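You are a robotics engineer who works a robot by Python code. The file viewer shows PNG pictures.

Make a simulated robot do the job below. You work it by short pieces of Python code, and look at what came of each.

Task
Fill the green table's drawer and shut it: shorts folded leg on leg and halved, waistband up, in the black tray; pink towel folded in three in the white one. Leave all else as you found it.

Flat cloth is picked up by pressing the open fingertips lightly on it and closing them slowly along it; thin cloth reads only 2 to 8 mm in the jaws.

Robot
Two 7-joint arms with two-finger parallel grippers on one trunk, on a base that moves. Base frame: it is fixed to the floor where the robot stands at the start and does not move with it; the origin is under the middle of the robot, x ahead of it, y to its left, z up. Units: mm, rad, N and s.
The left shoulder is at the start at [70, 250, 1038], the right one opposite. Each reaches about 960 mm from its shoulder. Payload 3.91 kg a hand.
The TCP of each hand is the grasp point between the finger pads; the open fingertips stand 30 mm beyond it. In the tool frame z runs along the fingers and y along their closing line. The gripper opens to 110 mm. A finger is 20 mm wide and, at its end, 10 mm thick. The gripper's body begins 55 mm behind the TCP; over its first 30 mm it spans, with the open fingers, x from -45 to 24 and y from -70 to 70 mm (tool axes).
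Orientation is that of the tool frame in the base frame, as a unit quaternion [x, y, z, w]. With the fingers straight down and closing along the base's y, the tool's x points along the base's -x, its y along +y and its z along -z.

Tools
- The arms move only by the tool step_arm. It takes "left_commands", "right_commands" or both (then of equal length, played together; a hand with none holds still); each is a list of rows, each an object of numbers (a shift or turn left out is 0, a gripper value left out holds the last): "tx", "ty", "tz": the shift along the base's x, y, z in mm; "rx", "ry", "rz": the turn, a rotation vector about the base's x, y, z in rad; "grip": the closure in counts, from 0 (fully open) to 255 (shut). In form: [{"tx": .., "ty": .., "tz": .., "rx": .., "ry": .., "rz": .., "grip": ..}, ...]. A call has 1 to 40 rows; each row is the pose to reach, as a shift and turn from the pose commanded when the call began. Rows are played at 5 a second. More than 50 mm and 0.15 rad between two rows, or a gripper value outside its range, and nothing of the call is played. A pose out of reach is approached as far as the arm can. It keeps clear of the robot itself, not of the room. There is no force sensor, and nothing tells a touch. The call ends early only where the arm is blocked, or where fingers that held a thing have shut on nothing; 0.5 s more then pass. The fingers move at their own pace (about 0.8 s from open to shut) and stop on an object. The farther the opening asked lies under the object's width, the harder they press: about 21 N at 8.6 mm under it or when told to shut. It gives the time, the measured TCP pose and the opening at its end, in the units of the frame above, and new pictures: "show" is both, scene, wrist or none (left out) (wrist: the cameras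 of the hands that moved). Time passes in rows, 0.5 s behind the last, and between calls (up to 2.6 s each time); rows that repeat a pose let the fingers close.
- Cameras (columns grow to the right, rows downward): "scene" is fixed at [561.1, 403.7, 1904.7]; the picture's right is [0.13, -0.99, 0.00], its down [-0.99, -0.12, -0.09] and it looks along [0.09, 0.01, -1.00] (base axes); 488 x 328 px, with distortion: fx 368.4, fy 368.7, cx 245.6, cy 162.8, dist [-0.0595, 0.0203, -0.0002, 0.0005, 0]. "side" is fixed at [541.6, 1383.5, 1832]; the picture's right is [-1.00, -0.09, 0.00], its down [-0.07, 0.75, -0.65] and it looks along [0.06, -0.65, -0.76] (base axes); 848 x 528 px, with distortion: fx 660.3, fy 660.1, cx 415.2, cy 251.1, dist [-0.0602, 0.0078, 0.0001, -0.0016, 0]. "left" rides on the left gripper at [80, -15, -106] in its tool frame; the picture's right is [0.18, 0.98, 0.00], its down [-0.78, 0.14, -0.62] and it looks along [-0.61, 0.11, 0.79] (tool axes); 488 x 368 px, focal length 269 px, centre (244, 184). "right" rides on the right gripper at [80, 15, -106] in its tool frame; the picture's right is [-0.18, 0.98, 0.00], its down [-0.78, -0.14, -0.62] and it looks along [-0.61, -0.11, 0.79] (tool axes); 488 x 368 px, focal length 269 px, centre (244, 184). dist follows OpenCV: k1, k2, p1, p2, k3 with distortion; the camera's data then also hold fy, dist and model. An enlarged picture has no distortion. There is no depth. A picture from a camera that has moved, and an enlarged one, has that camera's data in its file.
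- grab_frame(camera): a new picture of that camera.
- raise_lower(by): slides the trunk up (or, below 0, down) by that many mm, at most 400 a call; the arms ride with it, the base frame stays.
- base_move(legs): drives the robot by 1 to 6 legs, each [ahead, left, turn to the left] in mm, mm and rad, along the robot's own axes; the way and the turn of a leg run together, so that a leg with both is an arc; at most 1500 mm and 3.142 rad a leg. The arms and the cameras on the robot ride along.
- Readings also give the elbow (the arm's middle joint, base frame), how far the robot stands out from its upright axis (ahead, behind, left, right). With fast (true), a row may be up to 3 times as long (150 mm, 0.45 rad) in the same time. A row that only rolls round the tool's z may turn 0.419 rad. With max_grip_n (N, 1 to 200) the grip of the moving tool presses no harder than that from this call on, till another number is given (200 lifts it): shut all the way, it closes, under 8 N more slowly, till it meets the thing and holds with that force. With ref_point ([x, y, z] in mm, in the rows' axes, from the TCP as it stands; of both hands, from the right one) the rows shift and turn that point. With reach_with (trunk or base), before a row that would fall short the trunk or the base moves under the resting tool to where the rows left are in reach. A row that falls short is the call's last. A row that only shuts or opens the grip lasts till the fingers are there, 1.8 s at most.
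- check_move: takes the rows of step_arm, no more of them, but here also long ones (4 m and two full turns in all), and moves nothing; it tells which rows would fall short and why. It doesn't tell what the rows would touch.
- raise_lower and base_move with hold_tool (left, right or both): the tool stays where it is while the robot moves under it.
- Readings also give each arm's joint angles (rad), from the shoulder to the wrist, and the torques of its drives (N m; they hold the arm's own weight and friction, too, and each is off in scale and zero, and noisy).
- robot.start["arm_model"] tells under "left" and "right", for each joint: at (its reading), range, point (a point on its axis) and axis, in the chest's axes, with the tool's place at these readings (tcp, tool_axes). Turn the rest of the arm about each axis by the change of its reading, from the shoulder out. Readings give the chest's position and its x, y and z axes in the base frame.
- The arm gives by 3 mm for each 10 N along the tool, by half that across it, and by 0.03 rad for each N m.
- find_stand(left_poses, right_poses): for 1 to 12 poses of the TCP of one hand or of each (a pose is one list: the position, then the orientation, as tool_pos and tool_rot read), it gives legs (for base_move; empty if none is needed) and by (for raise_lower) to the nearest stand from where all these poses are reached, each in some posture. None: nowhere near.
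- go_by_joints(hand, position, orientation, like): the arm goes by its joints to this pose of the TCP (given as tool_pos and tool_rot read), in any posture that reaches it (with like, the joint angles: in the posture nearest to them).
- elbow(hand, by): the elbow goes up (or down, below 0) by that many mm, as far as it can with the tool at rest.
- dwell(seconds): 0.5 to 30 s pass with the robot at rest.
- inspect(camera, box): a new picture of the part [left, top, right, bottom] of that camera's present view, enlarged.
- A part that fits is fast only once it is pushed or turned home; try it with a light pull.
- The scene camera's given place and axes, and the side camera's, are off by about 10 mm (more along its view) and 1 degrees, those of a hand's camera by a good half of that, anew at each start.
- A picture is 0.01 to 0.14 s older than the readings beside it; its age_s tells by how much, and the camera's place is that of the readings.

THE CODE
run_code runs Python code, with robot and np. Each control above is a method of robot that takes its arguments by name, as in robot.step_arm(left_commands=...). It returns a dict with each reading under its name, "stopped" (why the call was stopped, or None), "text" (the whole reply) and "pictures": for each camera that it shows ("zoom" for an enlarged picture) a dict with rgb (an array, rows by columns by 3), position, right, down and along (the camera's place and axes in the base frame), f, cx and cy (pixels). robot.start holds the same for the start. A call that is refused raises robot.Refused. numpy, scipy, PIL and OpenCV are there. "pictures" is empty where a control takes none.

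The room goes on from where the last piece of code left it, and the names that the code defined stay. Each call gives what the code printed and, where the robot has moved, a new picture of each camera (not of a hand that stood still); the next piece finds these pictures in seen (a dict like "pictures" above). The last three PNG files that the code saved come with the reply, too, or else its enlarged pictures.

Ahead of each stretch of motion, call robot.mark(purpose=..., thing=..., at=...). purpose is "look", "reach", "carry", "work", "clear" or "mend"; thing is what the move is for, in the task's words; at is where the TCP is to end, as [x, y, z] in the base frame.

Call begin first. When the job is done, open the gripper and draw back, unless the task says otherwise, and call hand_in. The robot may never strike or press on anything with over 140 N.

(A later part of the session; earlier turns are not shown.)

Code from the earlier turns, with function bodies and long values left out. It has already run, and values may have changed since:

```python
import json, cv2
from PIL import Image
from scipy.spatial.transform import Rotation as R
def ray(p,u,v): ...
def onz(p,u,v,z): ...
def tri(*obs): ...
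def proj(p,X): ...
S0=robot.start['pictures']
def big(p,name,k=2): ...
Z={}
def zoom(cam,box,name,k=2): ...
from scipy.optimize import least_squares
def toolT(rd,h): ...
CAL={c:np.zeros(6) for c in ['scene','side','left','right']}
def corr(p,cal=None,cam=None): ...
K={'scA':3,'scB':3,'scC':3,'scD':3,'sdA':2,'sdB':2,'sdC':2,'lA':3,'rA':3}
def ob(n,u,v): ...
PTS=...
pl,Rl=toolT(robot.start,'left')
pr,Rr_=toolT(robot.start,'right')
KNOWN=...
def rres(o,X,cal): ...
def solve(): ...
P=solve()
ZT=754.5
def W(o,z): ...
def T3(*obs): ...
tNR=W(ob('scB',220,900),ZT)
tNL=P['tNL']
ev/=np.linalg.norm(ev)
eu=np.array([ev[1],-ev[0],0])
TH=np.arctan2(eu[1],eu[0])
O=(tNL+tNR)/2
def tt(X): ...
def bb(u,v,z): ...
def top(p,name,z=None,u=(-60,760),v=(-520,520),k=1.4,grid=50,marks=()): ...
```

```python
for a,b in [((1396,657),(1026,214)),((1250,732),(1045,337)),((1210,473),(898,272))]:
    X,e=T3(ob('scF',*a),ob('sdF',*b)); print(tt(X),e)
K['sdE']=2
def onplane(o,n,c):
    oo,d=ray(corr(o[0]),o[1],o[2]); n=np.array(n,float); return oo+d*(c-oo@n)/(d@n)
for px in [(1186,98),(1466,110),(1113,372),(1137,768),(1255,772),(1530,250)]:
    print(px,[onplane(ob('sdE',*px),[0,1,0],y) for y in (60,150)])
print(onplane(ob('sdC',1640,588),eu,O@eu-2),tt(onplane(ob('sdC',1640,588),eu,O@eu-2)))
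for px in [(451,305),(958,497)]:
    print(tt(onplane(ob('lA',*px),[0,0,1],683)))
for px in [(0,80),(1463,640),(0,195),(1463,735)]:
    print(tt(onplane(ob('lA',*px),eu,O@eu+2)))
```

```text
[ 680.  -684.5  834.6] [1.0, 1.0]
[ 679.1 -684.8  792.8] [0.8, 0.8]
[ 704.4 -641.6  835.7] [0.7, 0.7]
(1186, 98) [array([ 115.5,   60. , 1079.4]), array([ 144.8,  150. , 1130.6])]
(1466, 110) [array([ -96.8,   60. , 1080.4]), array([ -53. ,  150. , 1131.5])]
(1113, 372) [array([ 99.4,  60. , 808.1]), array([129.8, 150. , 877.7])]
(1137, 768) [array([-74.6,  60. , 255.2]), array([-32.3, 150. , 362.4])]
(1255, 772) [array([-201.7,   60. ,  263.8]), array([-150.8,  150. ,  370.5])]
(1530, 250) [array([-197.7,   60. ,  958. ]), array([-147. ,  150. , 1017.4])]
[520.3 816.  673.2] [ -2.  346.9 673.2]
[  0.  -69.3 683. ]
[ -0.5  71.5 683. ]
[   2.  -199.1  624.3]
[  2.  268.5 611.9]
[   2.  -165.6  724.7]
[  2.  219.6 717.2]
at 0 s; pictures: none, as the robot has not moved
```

```python
ez=np.array([0,0,1.])
TB=np.array([eu,ev,ez]).T
def ori(yaw=0,tilt=0,roll=0):
    """deg. yaw about z first; tilt>0: fingers point to +u; roll>0: fingers point to +v"""
    D=np.diag([-1.,1,-1])
    M=R.from_rotvec([np.radians(roll),0,0]).as_matrix()@R.from_rotvec([0,-np.radians(tilt),0]).as_matrix()@R.from_rotvec([0,0,np.radians(yaw)]).as_matrix()@D
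    return R.from_matrix(TB@M)
def tcp_from_tip(tip,rot): return bb(*tip)-rot.apply([0,0,30.])
def pose7(tip,rot): return list(map(float,tcp_from_tip(tip,rot)))+list(map(float,rot.as_quat()))
AM=robot.start['arm_model']
def fk(h,q):
    m=AM[h]; Rm=np.eye(3); t=np.zeros(3); pts=[]; axs=[]
    for i in range(7):
        p=np.array(m['point'][i]); a=np.array(m['axis'][i]); a=a/np.linalg.norm(a)
        pts.append(Rm@p+t); axs.append(Rm@a)
        Ri=R.from_rotvec(a*(q[i]-m['at'][i])).as_matrix()
        t=t+Rm@(p-Ri@p); Rm=Rm@Ri
    return Rm@np.array(m['tcp'])+t, Rm@np.array(m['tool_axes']).T, np.array(pts), np.array(axs)
def ik(h,pos,rot,q0,chest,head):
    C=R.from_rotvec([0,0,head]).as_matrix(); pc=C.T@(pos-chest); Rc=C.T@rot.as_matrix()
    rg=np.array(AM[h]['range']); q0=np.clip(q0,rg[:,0]+.03,rg[:,1]-.03)
    def f(q):
        p,M,_,_=fk(h,q); return np.r_[p-pc,200*R.from_matrix(M@Rc.T).as_rotvec(),1.0*(q-q0)]
    s=least_squares(f,q0,bounds=(rg[:,0]+.02,rg[:,1]-.02)); pts=fk(h,s.x)[2]
    return s.x,np.linalg.norm(s.fun[:6]),tt(C@pts[3]+chest)
np.set_printoptions(precision=2,suppress=True)
for h in AM: 
    pts=np.array(AM[h]['point']); print(np.linalg.norm(pts[3]-pts[1]),np.linalg.norm(pts[5]-pts[3]),np.linalg.norm(pts[5]-AM[h]['tcp']))
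ch=bb(-215,160,1038)
for yaw in (90,-90):
    q=np.array(AM['left']['at'])
    for s in np.linspace(0,1,8):
        rot=ori(yaw*s,0); q,e,el=ik('left',tcp_from_tip((215+s*315,625-245*s,978-224*s),rot),rot,q,ch,TH)
    print('L',yaw,q,e,el)
q=np.array(AM['right']['at'])
for s in np.linspace(0,1,8):
    rot=ori(0,25*s); q,e,el=ik('right',tcp_from_tip((375+s*275,93-153*s,958-204*s),rot),rot,q,ch,TH)
print('R',q,e,el)
r=robot.find_stand(left_poses=[pose7((530,380,754),ori(90))],right_poses=[pose7((650,-60,754),ori(0,25))]); print(r['text'])
r=robot.find_stand(left_poses=[pose7((530,380,754),ori(90)),pose7((350,380,920),ori(90,15)),pose7((190,380,765),ori(90,35))],right_poses=[pose7((650,-60,754),ori(0,25)),pose7((350,-60,1040),ori(0,40)),pose7((50,-60,765),ori(0,50))]); print(r['text'])
```

```text
400.41623343715725 370.50916317953596 190.00728933385687
400.51967492246865 370.6006206146989 190.0023420908279
L 90 [ 1.79  0.37 -2.25  1.07  2.07 -1.17  2.1 ] 0.002281544305857137 [ 223.62  538.86 1108.81]
L -90 [ 1.7   0.42 -2.05  1.07  1.89 -1.26 -1.  ] 0.004249447996434024 [ 221.53  556.05 1079.74]
R [ 1.51  0.38 -1.71  0.9  -1.76  1.04 -2.54] 0.002234602525323623 [ 229.1  -222.34 1011.88]
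legs: [[375.0, 375.0, 0.0]]
by: 0.0
legs: [[375.0, 525.0, 0.0], [0.0, 0.0, -0.262]]
by: 200.0
at 0 s; pictures: scene, side
```

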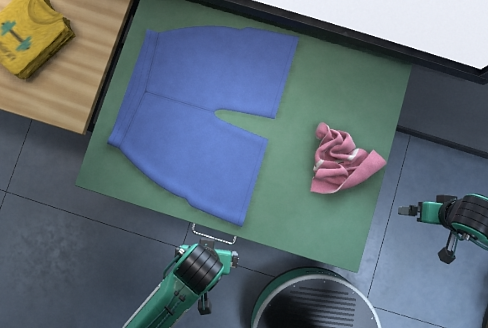

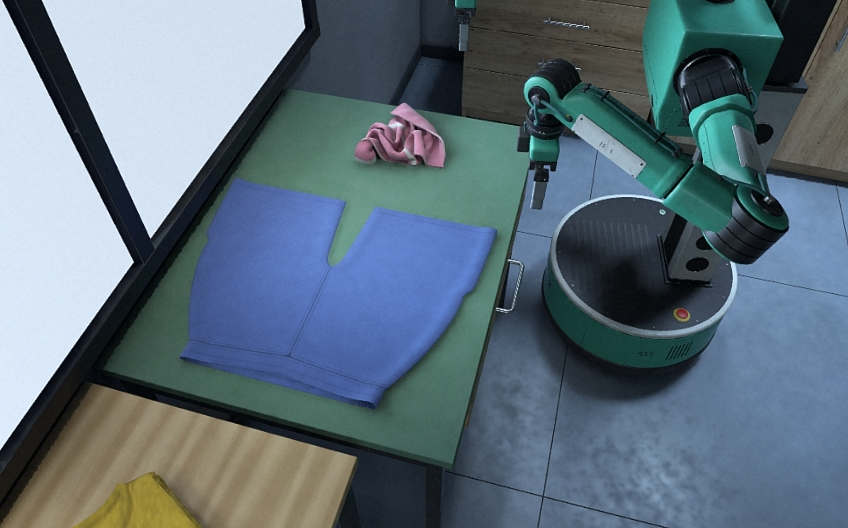

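```python
def sim(h,seq,q,show=True):
    for tip,rot,ch in seq:
        q,e,el=ik(h,tcp_from_tip(tip,rot),rot,q,bb(*ch),TH)
        if show: print(h[0],np.round(tip),q,round(e,1),np.round(el))
    return q
c1=(-220,160,1038); c2=(-450,160,1038)
ql=sim('left',[((215+s*300,625-245*s,978-224*s),ori(-90*s),c1) for s in np.linspace(0,1,8)],np.array(AM['left']['at']),False)
qr=sim('right',[((375+s*275,93-153*s,958-204*s),ori(0,22*s),c1) for s in np.linspace(0,1,8)],np.array(AM['right']['at']),False)
seqL=[];seqR=[]
for a,c in [(0,c1),(25,c1),(50,c1),(70,c1),(70,c2),(90,c2),(120,c2),(150,c2),(178,c2)]:
    s=a/180;a=np.radians(a)
    seqL.append(((350+155*np.cos(a),380,756+150*np.sin(a)),ori(-90,35*s),c))
    seqR.append(((350+300*np.cos(a),-40,756+285*np.sin(a)),ori(0,22+30*s),c))
sim('left',seqL,ql);sim('right',seqR,qr)
```

```text
l [505. 380. 756.] [ 1.73  0.46 -2.06  1.18  1.88 -1.25 -0.94] 0.0 [ 209.  572. 1088.]
l [490. 380. 819.] [ 1.85  0.54 -2.06  1.35  1.84 -1.24 -0.85] 0.0 [ 187.  599. 1129.]
l [450. 380. 871.] [ 1.98  0.64 -2.06  1.59  1.77 -1.23 -0.71] 0.0 [ 153.  634. 1163.]
l [403. 380. 897.] [ 2.07  0.73 -2.06  1.8   1.7  -1.23 -0.57] 0.0 [ 122.  663. 1180.]
l [403. 380. 897.] [ 1.78  0.27 -1.93  0.68  1.85 -1.32 -1.19] 0.0 [  -0.  497. 1114.]
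l [350. 380. 906.] [ 1.88  0.46 -1.97  1.13  1.75 -1.22 -0.94] 0.0 [ -33.  570. 1145.]
l [272. 380. 886.] [ 1.95  0.65 -2.01  1.58  1.55 -1.11 -0.63] 0.0 [ -75.  636. 1154.]
l [216. 380. 831.] [ 1.9   0.76 -2.06  1.86  1.24 -1.04 -0.35] 0.0 [ -95.  670. 1131.]
l [195. 380. 761.] [ 1.76  0.79 -2.09  1.95  0.9  -1.   -0.12] 0.0 [ -93.  680. 1087.]
r [650. -40. 756.] [ 1.51  0.3  -1.7   0.78 -1.71  1.09 -2.6 ] 0.0 [ 233. -192. 1012.]
r [622. -40. 876.] [ 1.68  0.44 -1.68  1.08 -1.74  1.2  -2.45] 0.0 [ 215. -243. 1076.]
r [543. -40. 974.] [ 1.83  0.61 -1.65  1.46 -1.77  1.32 -2.26] 0.0 [ 175. -304. 1125.]
r [ 453.  -40. 1024.] [ 1.94  0.75 -1.62  1.78 -1.77  1.42 -2.09] 0.0 [ 134. -348. 1148.]
r [ 453.  -40. 1024.] [ 1.8   0.27 -1.58  0.71 -1.72  1.25 -2.67] 0.0 [  -4. -180. 1129.]
r [ 350.  -40. 1041.] [ 1.87  0.56 -1.59  1.34 -1.82  1.31 -2.33] 0.0 [ -49. -286. 1141.]
r [ 200.  -40. 1003.] [ 1.87  0.82 -1.59  1.98 -1.98  1.38 -1.94] 0.0 [-109. -371. 1123.]
r [ 90. -40. 898.] [ 1.7   0.95 -1.68  2.4  -2.34  1.44 -1.61] 0.0 [-135. -404. 1069.]
r [ 50. -40. 766.] [ 1.97  0.6  -2.55  2.45 -2.84  1.32 -0.86] 3.9 [ -66. -307. 1154.]
at 0 s; pictures: none, as the robot has not moved
```

```python
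np.set_printoptions(precision=1,suppress=True)
LAST=robot.start; CMD={}; GR={'left':0,'right':0}
def sync(rd):
    global LAST
    LAST=rd
    for h in ('left','right'): CMD[h]=(np.array(rd[h+'_tool_pos'],float),R.from_quat(rd[h+'_tool_rot']))
sync(robot.start)
def tipof(pos,rot): return tt(np.array(pos)+rot.apply([0,0,30.]))
def rep(rd=None):
    rd=rd or LAST
    print('t',rd['clock'],'stopped',rd['stopped'],'base',tt(list(rd['robot x, y, heading'][:2])+[0])[:2],round(rd['robot x, y, heading'][2]-TH,3),'chest z',rd['chest position'][2])
    for h in ('left','right'):
        p=np.array(rd[h+'_tool_pos']); r=R.from_quat(rd[h+'_tool_rot'])
        print(' ',h,'tip',tipof(p,r),'err',tipof(p,r)-tipof(*CMD[h]),'rot',round((r*CMD[h][1].inv()).magnitude(),3),'open',rd[h+'_opening'],'q',rd[h+'_joint angles'],'tau',rd[h+'_joint torques'])
def leg_to(u,v,head=None):
    x,y,h=LAST['robot x, y, heading']; head=TH if head is None else head
    d=bb(u,v,0)[:2]-[x,y]; c,s=np.cos(h),np.sin(h); d=np.array([c*d[0]+s*d[1],-s*d[0]+c*d[1]]); th=head-h
    if abs(th)>1e-4:
        V=np.array([[np.sin(th),-(1-np.cos(th))],[1-np.cos(th),np.sin(th)]])/th; d=np.linalg.solve(V,d)
    return [float(d[0]),float(d[1]),float(th)]
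def mark(purpose,thing,tip,rot=None):
    robot.mark(purpose=purpose,thing=thing,at=[float(x) for x in tcp_from_tip(tip,rot if rot is not None else ori())])
mark('reach','shorts',(650,-55,754),ori(0,22))
lg=leg_to(-220,160); print(lg)
r=robot.base_move(legs=[lg]); sync(r); rep(); print(r['text'][:300])
```

```text
[216.61708649067174, 688.4425310086106, -0.17286960052355121]
t 4.0 stopped None base [-222.6  144.8] 0.003 chest z 1038.0
  left tip [201.7 611.  978.5] err [0. 0. 0.] rot 0.0 open 110.0 q [2.606, 1.433, -2.225, 2.021, 1.854, -1.845, 0.586] tau [12.28, -18.54, 12.42, -4.11, 0.1, 0.03, 0.01]
  right tip [369.   80.2 958.8] err [0. 0. 0.] rot 0.0 open 110.0 q [1.836, 0.436, -1.566, 1.599, -1.325, 1.679, -1.965] tau [22.41, -1.28, 8.5, -2.74, 0.05, 0.24, -0.04]
clock: 4.0
left_tool_pos: [765.3, 1042.5, 1008.5]
left_tool_rot: [0.079, 0.997, -0.004, 0.0]
left_opening: 110.0
left_joint angles: [2.606, 1.433, -2.225, 2.021, 1.854, -1.845, 0.586]
left_joint torques: [12.28, -18.54, 12.42, -4.11, 0.1, 0.03, 0.01]
left_elbow: [488.0, 1269.0, 1093.0]
right_tool_po
at 4 s; pictures: scene, right, left, side
```

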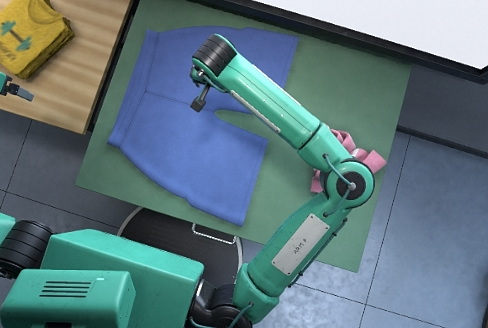

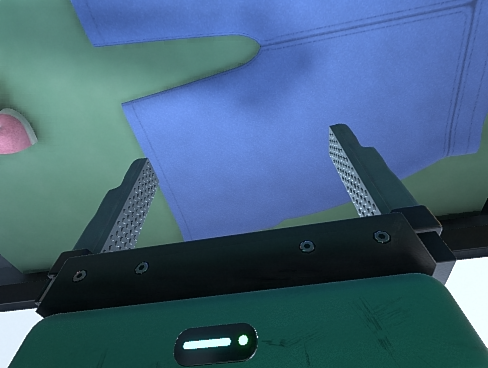

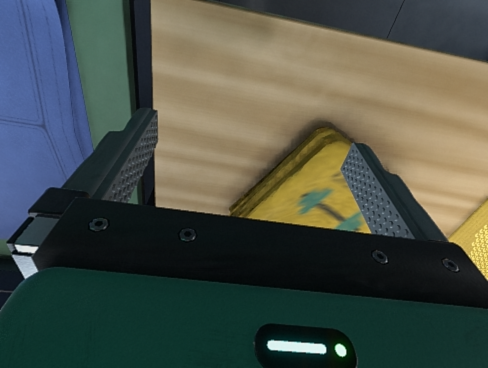

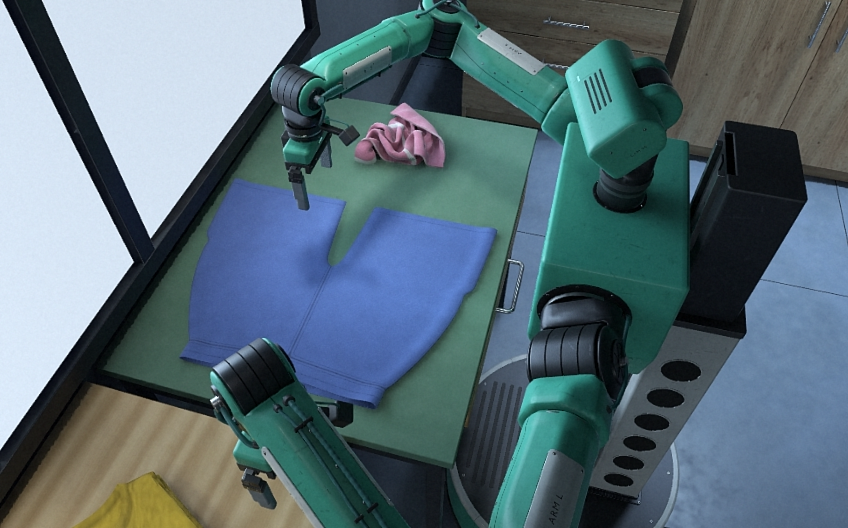

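```python
def grab(c,name=None,k=3):
    p=robot.grab_frame(camera=c)['pictures'][c]; p['cam']=c
    if name: Z[name]=p; K[name]=k; big(p,name+'.png',k)
    return p
_zoom=zoom
def zoom(cam,box,name,k=None):
    k=k or (2 if cam=='side' else 3); K[name]=k; return _zoom(cam,box,name,k)
RD1=LAST
grab('right','r1'); zoom('side',[250,120,390,230],'sd1'); zoom('scene',[0,60,80,130],'sc1')
```

```text
sd1 (527, 848, 3) 3141.1 878.5 627.1
sc1 (327, 488, 3) 1667.9 1162.9 477.7
at 4 s; pictures: r1.png, sd1.png, sc1.png
```

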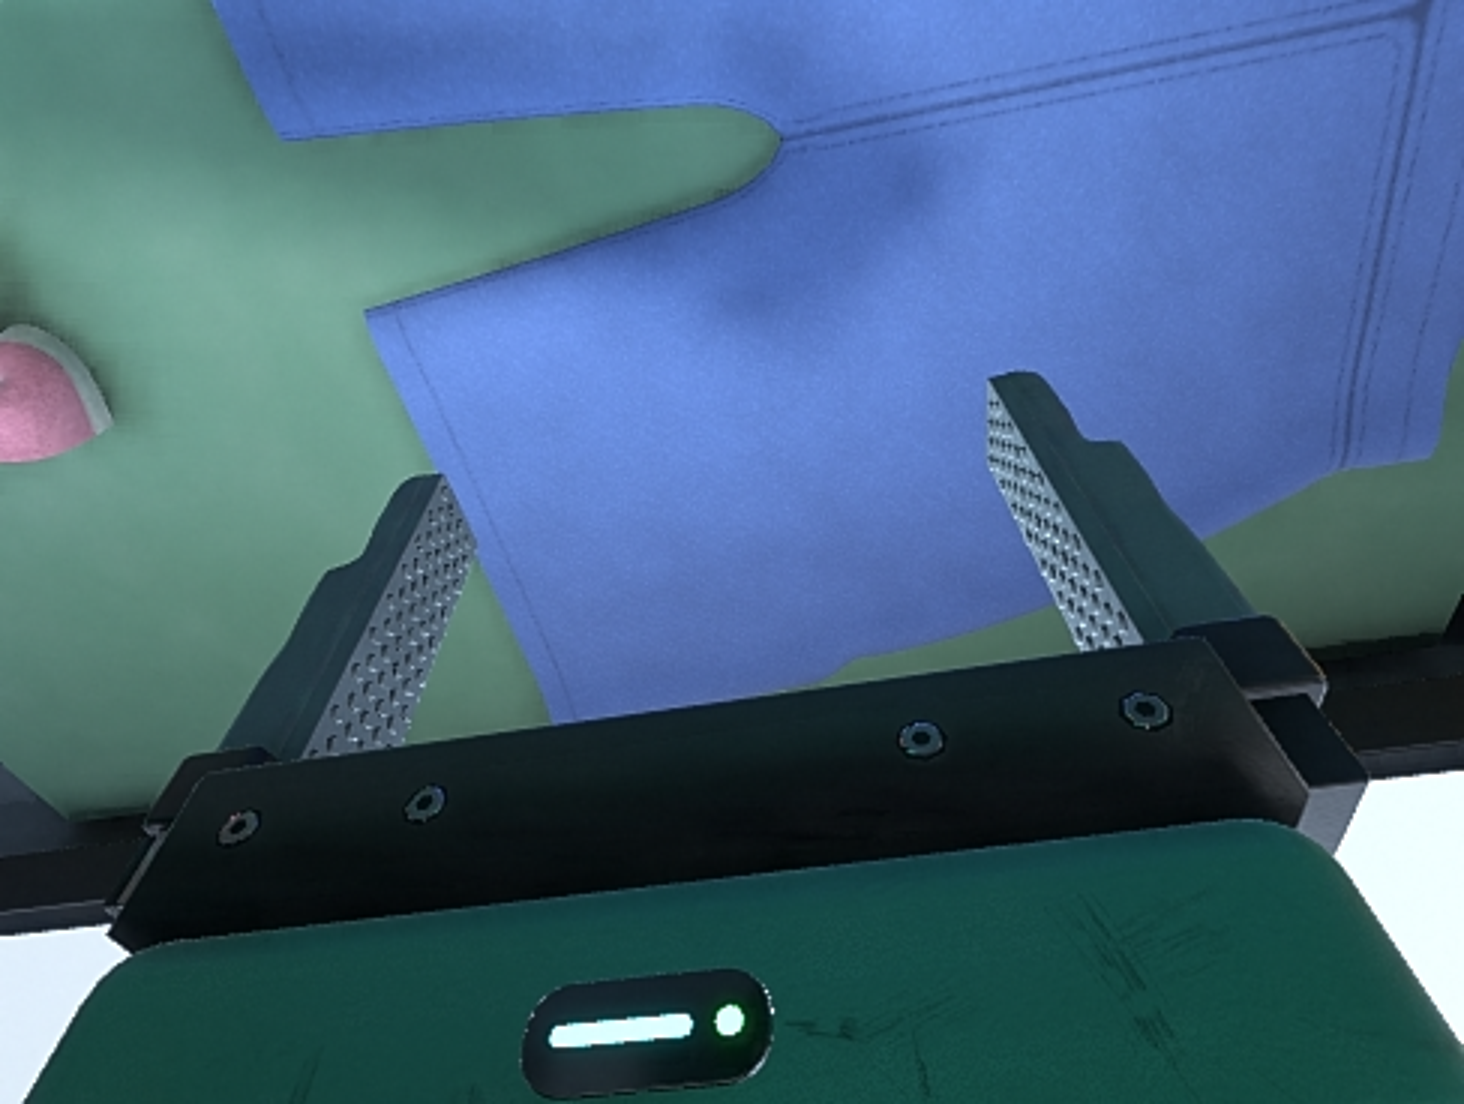

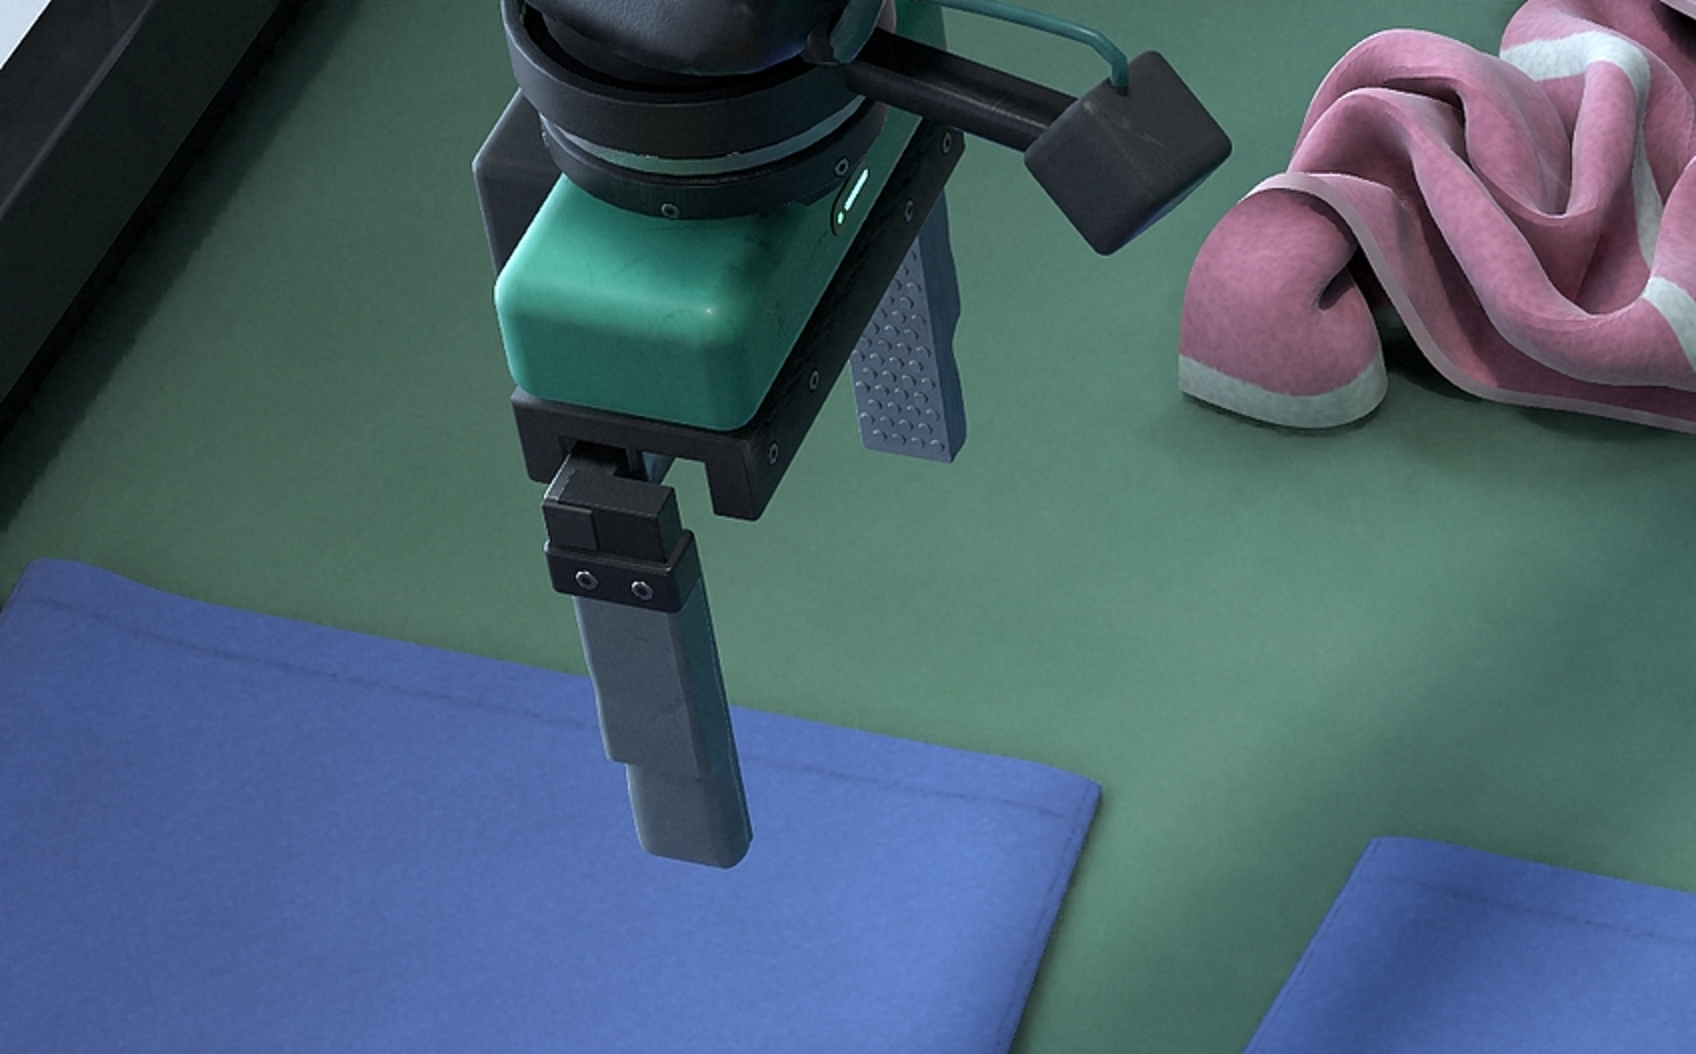

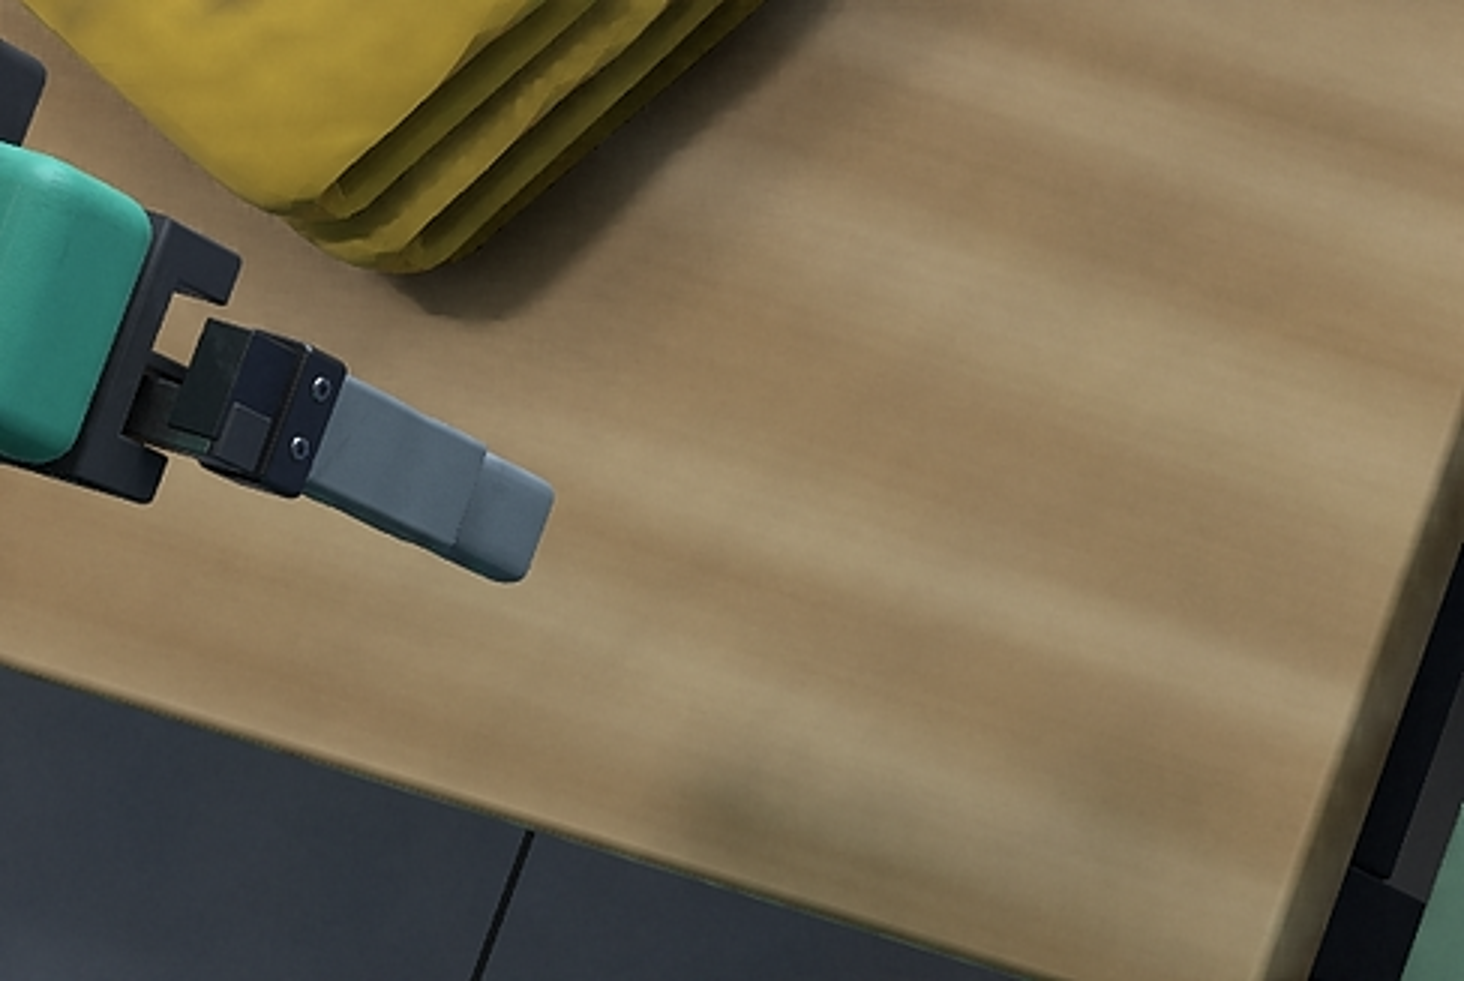

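```python
pl1,Rl1=toolT(RD1,'left'); pr1,Rr1=toolT(RD1,'right')
PTS['hemNI'].append(ob('r1',284,140)); PTS['hemFI'].append(ob('r1',365,312)); PTS['seam'].append(ob('r1',1420,12))
PTS['crotch']=[ob('scC',1141,530),ob('sdG',1629,376),ob('r1',782,140)]
KNOWN+=[(ob('sd1',906,455),pr1+Rr1@[0,-55,30],2),(ob('sc1',541,535),pl1+Rl1@[0,-63,30],2.5)]
P=solve()
for n in P: print(n,tt(P[n]))
def smooth(s): return s*s*(3-2*s)
from scipy.interpolate import CubicSpline, PchipInterpolator
from scipy.spatial.transform import Slerp
def cur(h): return tipof(*CMD[h]),CMD[h][1]
def g_of(o): return float(np.clip(255*(1-o/110),0,255))
def path(h,wps,n,ease=True,start=None):
    """wps: list of (tip,rot,opening or None); smooth curve from the commanded pose; returns n samples (tip,rot,grip)"""
    t0,r0,g0=start if start is not None else (*cur(h),GR[h])
    T=[np.array(t0,float)];Rs=[r0];G=[g0]
    for w in wps:
        T.append(np.array(w[0],float)); Rs.append(w[1] if w[1] is not None else Rs[-1]); G.append(G[-1] if len(w)<3 or w[2] is None else g_of(w[2]))
    d=[max(np.linalg.norm(T[i+1]-T[i]),280*(Rs[i+1]*Rs[i].inv()).magnitude(),1) for i in range(len(T)-1)]
    s=np.r_[0,np.cumsum(d)]; s/=s[-1]
    f=PchipInterpolator(s,np.array(T)); sl=Slerp(s,R.concatenate(Rs))
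    x=np.arange(1,n+1)/n
    if ease: x=.5*x+.5*smooth(x)
    x=np.clip(x,0,1)
    return [(f(a),sl(a),float(np.interp(a,s,G))) for a in x]
def rows(h,S):
    p0,r0=CMD[h]; out=[]; pp,rp=p0,r0; mx=[0,0]
    for tip,rot,g in S:
        p=tcp_from_tip(tip,rot); d=p-p0; rv=(rot*r0.inv()).as_rotvec()
        mx=[max(mx[0],np.linalg.norm(p-pp)),max(mx[1],(rot*rp.inv()).magnitude())]; pp,rp=p,rot
        out.append(dict(tx=float(d[0]),ty=float(d[1]),tz=float(d[2]),rx=float(rv[0]),ry=float(rv[1]),rz=float(rv[2]),grip=int(round(g))))
    return out,mx
def go(left=None,right=None,check=False,**kw):
    global LAST
    a={}; n=max(len(left or []),len(right or []))
    SS={}
    for h,S in (('left',left),('right',right)):
        if S:
            S=list(S)+[S[-1]]*(n-len(S)); SS[h]=S
            a[h+'_commands'],mx=rows(h,S)
            if check: print(h,'n',n,'max step',round(mx[0],1),round(mx[1],3))
    if check:
        r=robot.check_move(**a); print(r['text']); return r
    r=robot.step_arm(**a,**kw); LAST=r
    for h,S in SS.items():
        CMD[h]=(tcp_from_tip(S[-1][0],S[-1][1]),S[-1][1]); GR[h]=S[-1][2]
    rep(r)
    if r['stopped']: print(r['text']); sync(r)
    return r
rl=ori(-90,0); rr=ori(0,22)
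SL=path('left',[((470,410,880),ori(-75,0),70),((527,378,790),rl,62)],16)
SR=path('right',[((590,-35,860),ori(0,20),70),((642,-62,790),rr,62)],16)
go(SL,SR,check=True)
```

```text
scene [ 5.9 -3.8  2.3  4.   7.3 -3.4]
side [ -6.3   0.3   1.3   1.7 -14.7  -4.9]
left [-5.7  4.7  2.6  2.8 -2.9  1.4]
right [ 2.4 -2.7 -8.9  1.7  2.1 10.8]
hemNO [482.4 390.3 765.7] [np.float64(1.0), np.float64(0.7), np.float64(0.7)]
hemNI [761.5 343.8 759.5] [np.float64(0.2), np.float64(0.8), np.float64(0.9)]
hemFI [830.1 331.2 758.8] [np.float64(0.8), np.float64(1.0), np.float64(0.9)]
hemFO [1107.6  285.4  762.4] [np.float64(0.3), np.float64(0.3)]
seam [865.1 749.4 758.3] [np.float64(1.0), np.float64(0.3), np.float64(0.8)]
wF [1070.6  779.   764.6] [np.float64(0.4), np.float64(0.4)]
wN [684.9 844.8 764.6] [np.float64(0.2), np.float64(0.2)]
notch [525.9 556.5 761.5] [np.float64(0.8), np.float64(0.4), np.float64(0.7)]
tNL [540.7 927.8 753.4] [np.float64(0.9), np.float64(0.9)]
wood [706.  930.2 748.1] [np.float64(0.2), np.float64(0.2)]
towA [617.5 193.8 760.3] [np.float64(0.2), np.float64(0.2), np.float64(0.2)]
towB [769.7  15.8 776.4] [np.float64(0.9), np.float64(0.4), np.float64(0.6)]
hR [420.4 413.9 684.1] [np.float64(0.5), np.float64(0.1), np.float64(0.5)]
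hL [440.7 543.9 679.7] [np.float64(0.6), np.float64(0.1), np.float64(0.6)]
crotch [827.8 523.5 758.9] [np.float64(1.4), np.float64(0.3), np.float64(1.4)]
[array([-0.1, -0.9,  0.9]), array([ 1.3, -1. ,  0.5]), array([-0.5, -0.4,  0.7]), array([-0.2,  0. , -0.1]), array([-0.2, -0.1, -0.1]), array([ 0.4, -0.1,  0.2]), array([0.3, 0.1, 0.2]), array([ 0.1, -0.2,  0. ]), array([-0. , -0.3, -0.1]), array([-0.2,  0.4, -0.3]), array([-1.1, -0.3, -0.1]), array([0.7, 3.9, 2.6])]
hemNO [ 31.7 -79.1 765.7]
hemNI [314.7 -78.3 759.5]
hemFI [384.4 -79.3 758.8]
hemFO [665.6 -78.  762.4]
seam [349.1 338.9 758.3]
wF [546.7 402.4 764.6]
wN [155.4 402.8 764.6]
notch [ 46.8  92.  761.5]
tNL [ -0.6 460.6 753.4]
wood [161.9 490.6 748.1]
towA [ 197.7 -250.3  760.3]
towB [ 377.5 -400.4  776.4]
hR [-33.3 -66.2 684.1]
hL [-35.1  65.4 679.7]
crotch [350.  110.  758.9]
left n 16 max step 34.8 0.134
right n 16 max step 26.9 0.037
every row is in reach
at 4 s; pictures: scene, side
```

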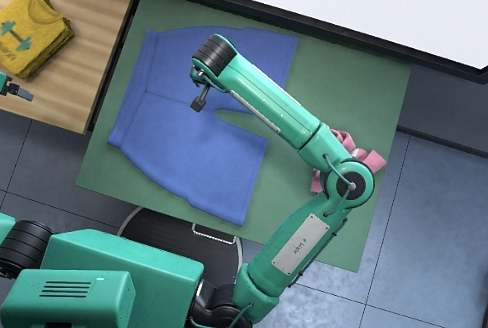

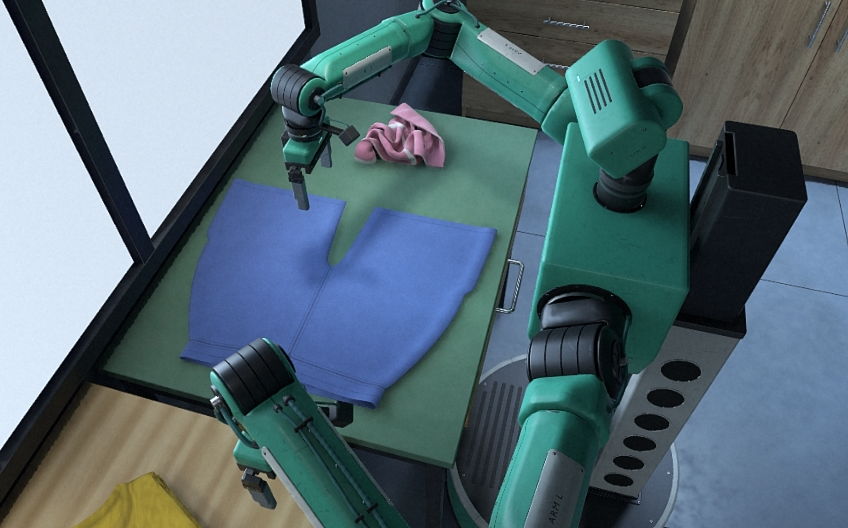

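```python
mark('reach','shorts, far waist and hem corners',(645,-62,754),rr)
r=go(SL,SR)
grab('left','l2',2); grab('right','r2',2); zoom('side',[130,100,400,400],'sd2')
```

```text
t 8.3 stopped None base [-222.5  144.7] 0.003 chest z 1037.3
  left tip [526.3 377.  790.4] err [-0.7 -1.   0.4] rot 0.004 open 61.9 q [1.759, 0.457, -2.019, 1.115, 1.89, -1.319, -0.997] tau [37.04, -0.45, 11.98, -4.21, 0.03, -0.13, 0.03]
  right tip [641.2 -61.  790. ] err [-0.8  1.  -0. ] rot 0.004 open 62.8 q [1.557, 0.391, -1.667, 0.934, -1.737, 1.155, -2.539] tau [28.37, 0.11, 7.26, -0.99, -0.16, -0.01, -0.11]
sd2 (527, 848, 3) 1144.2 687.2 265.3
at 8 s; pictures: scene, right, left, side, l2.png, r2.png, sd2.png
```

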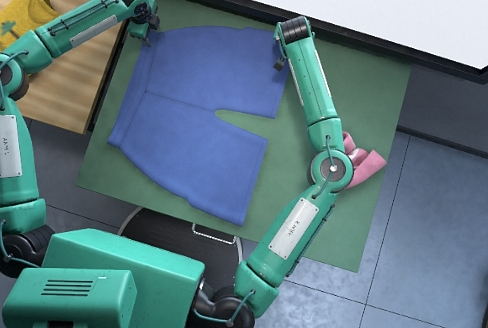

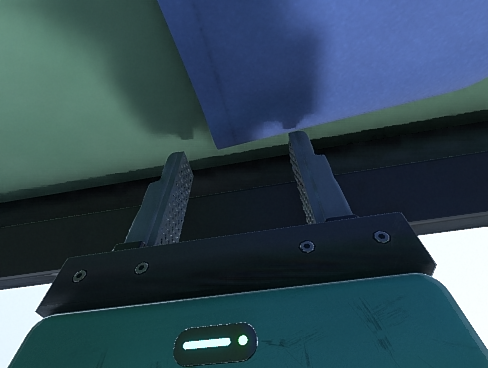

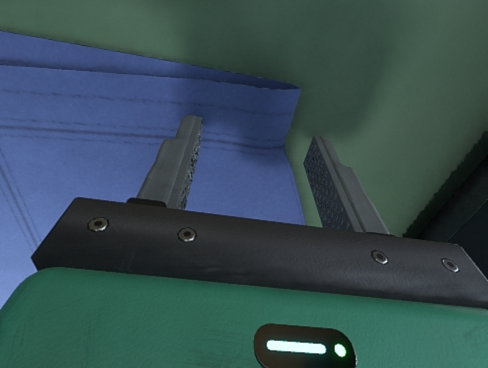

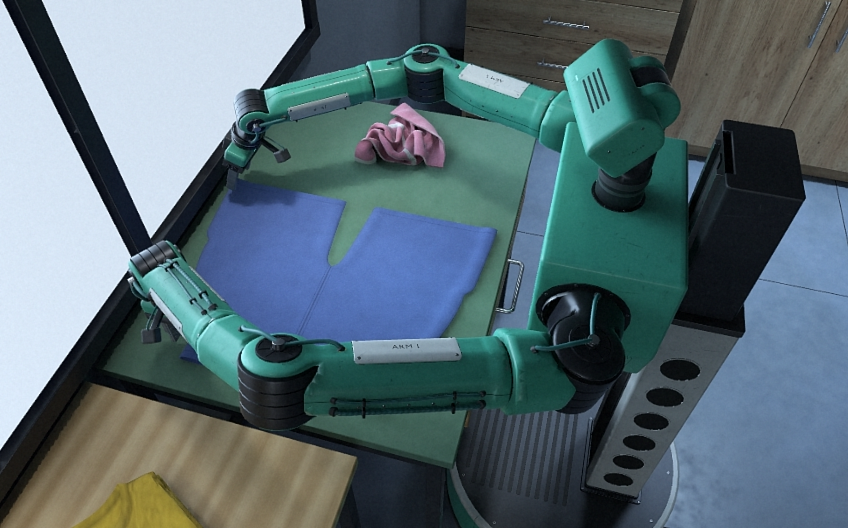

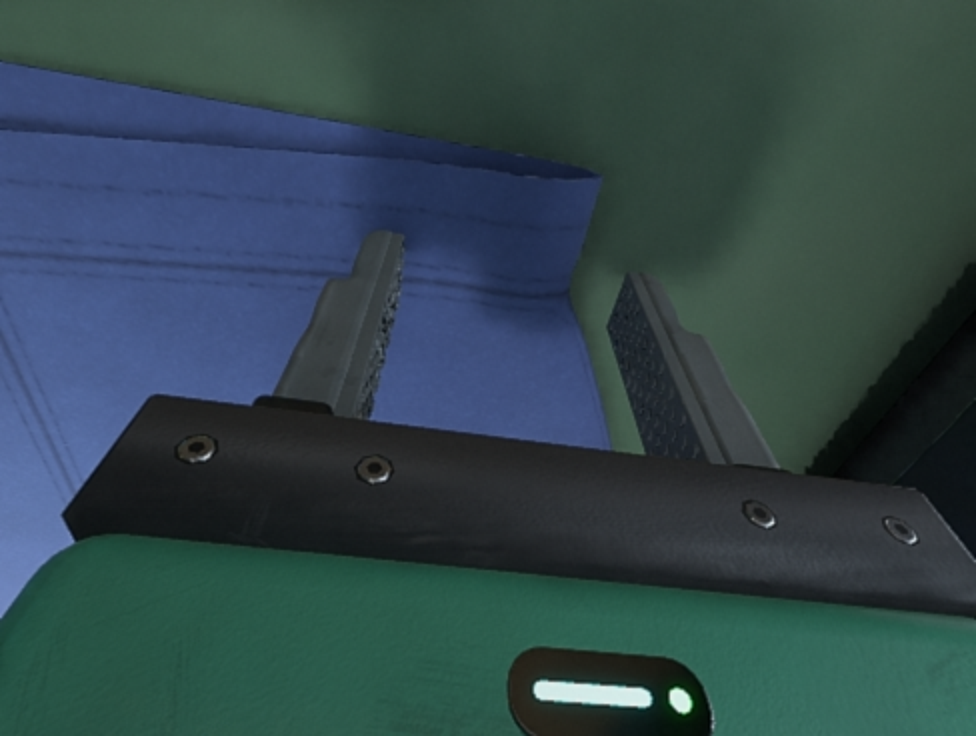

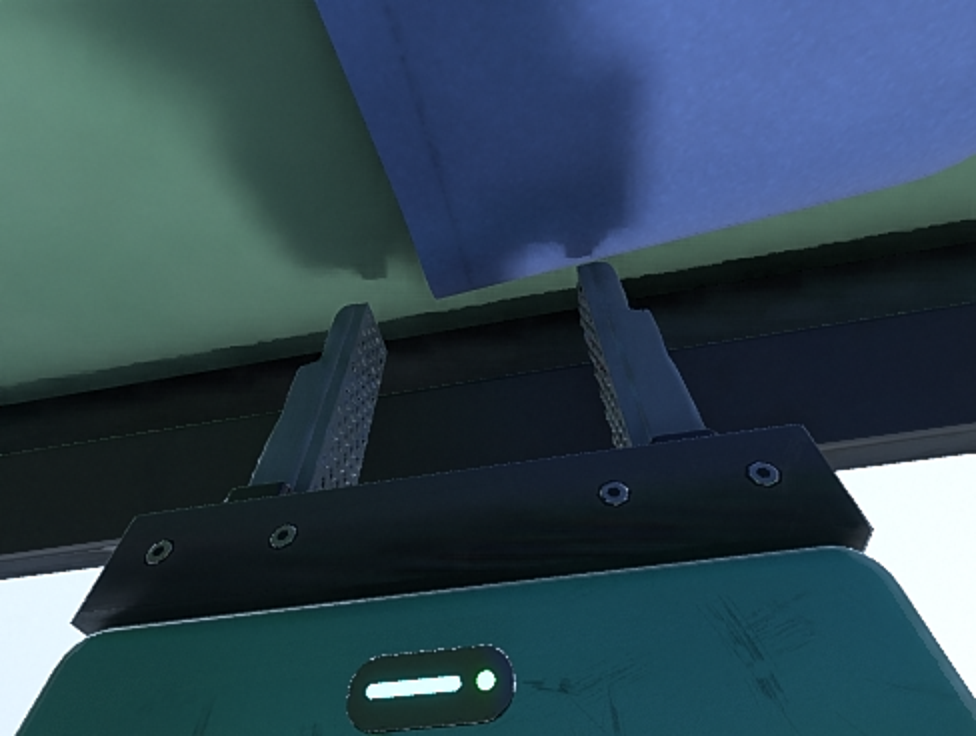

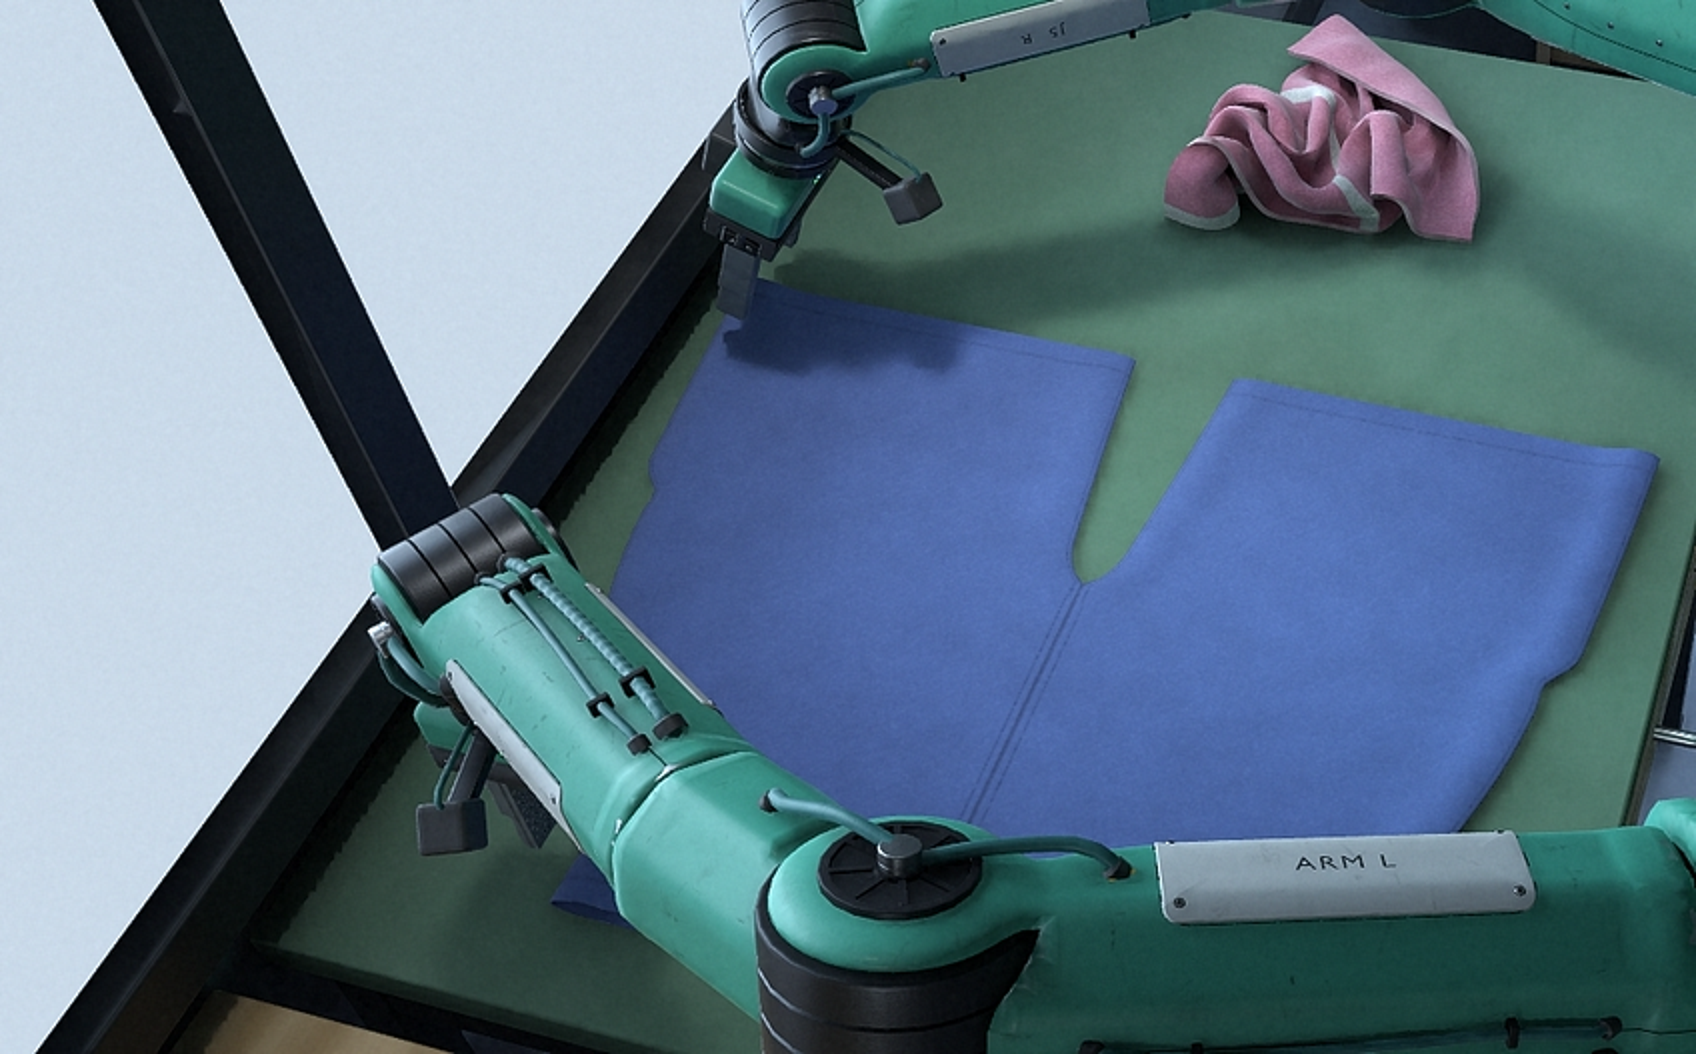

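```python
print('wF',tt(W(ob('l2',601,177),763)),'band',tt(W(ob('l2',568,292),763)))
print('hemFO',tt(W(ob('r2',437,298),762)),'hem',tt(W(ob('r2',316,0),757)))
for o in (ob('l2',601,177),):
    X,e=T3(o,ob('scC',795,107),ob('sdC',436,302)); print(tt(X),e)
X,e=T3(ob('r2',437,298),ob('scD',639,102),ob('side',234.5,179)); print(tt(X),e)
X,e=T3(ob('r2',437,298),ob('scD',639,102)); print(tt(X),e)
X,e=T3(ob('l2',601,177),ob('scC',795,107)); print(tt(X),e)
```

```text
wF [549.9 403.4 763. ] band [550.6 363.3 763. ]
hemFO [665.2 -79.3 762. ] hem [562.9 -80.3 757. ]
[548.1 402.8 763.3] [1.8, 1.3, 1.0]
[665.9 -78.7 761.7] [0.8, 0.8, 0.1]
[666.  -78.7 761.7] [0.8, 0.8]
[548.8 403.3 761.7] [1.4, 1.4]
at 8 s; pictures: none, as the robot has not moved
```

```python
r=go(path('left',[((530,380,753),rl)],5),path('right',[((648,-61,756.5),rr)],5))
```

```text
t 9.5 stopped None base [-222.6  144.6] 0.003 chest z 1038.0
  left tip [528.1 379.1 765.3] err [-1.9 -0.9 12.3] rot 0.011 open 62.2 q [1.703, 0.443, -2.005, 1.066, 1.876, -1.307, -1.021] tau [20.14, -1.84, 4.39, -1.62, -0.07, 0.79, 0.09]
  right tip [646.2 -61.1 761.9] err [-1.8 -0.1  5.4] rot 0.006 open 62.6 q [1.511, 0.36, -1.669, 0.866, -1.74, 1.11, -2.567] tau [23.37, -0.75, 4.86, -0.78, -0.09, 0.07, -0.11]
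at 10 s; pictures: scene, right, left, side
```

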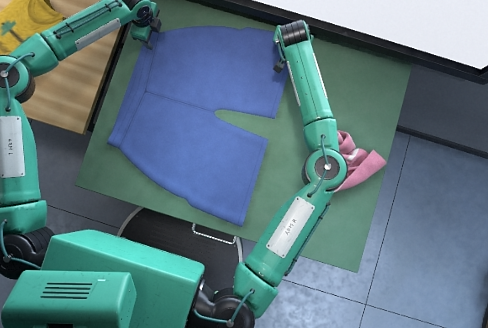

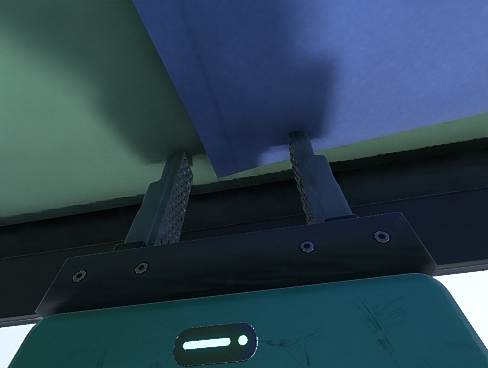

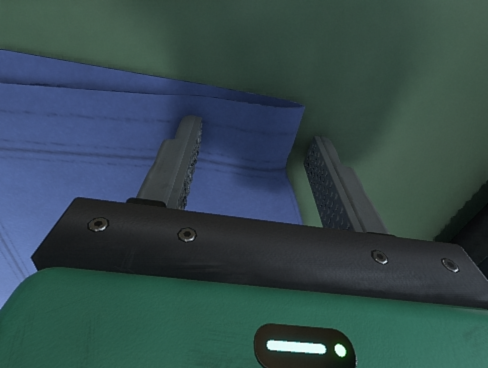

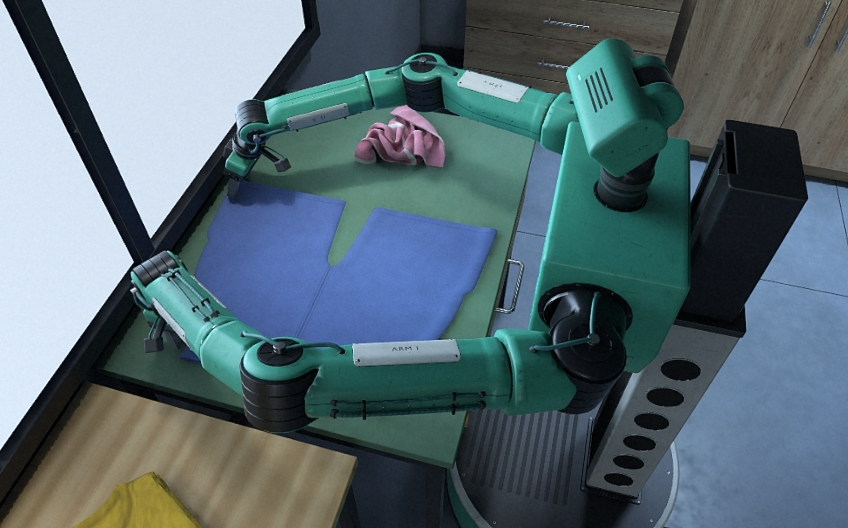

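```python
zoom('left',[160,70,360,220],'l3',2); zoom('right',[140,90,340,240],'r3',2); zoom('side',[120,290,220,370],'sd3',1)
```

```text
l3 (368, 488, 3) 656.9 205.0 279.2
r3 (368, 488, 3) 656.9 253.8 230.4
sd3 (527, 848, 3) 4275.3 2025.1 -253.0
at 10 s; pictures: l3.png, r3.png, sd3.png
```

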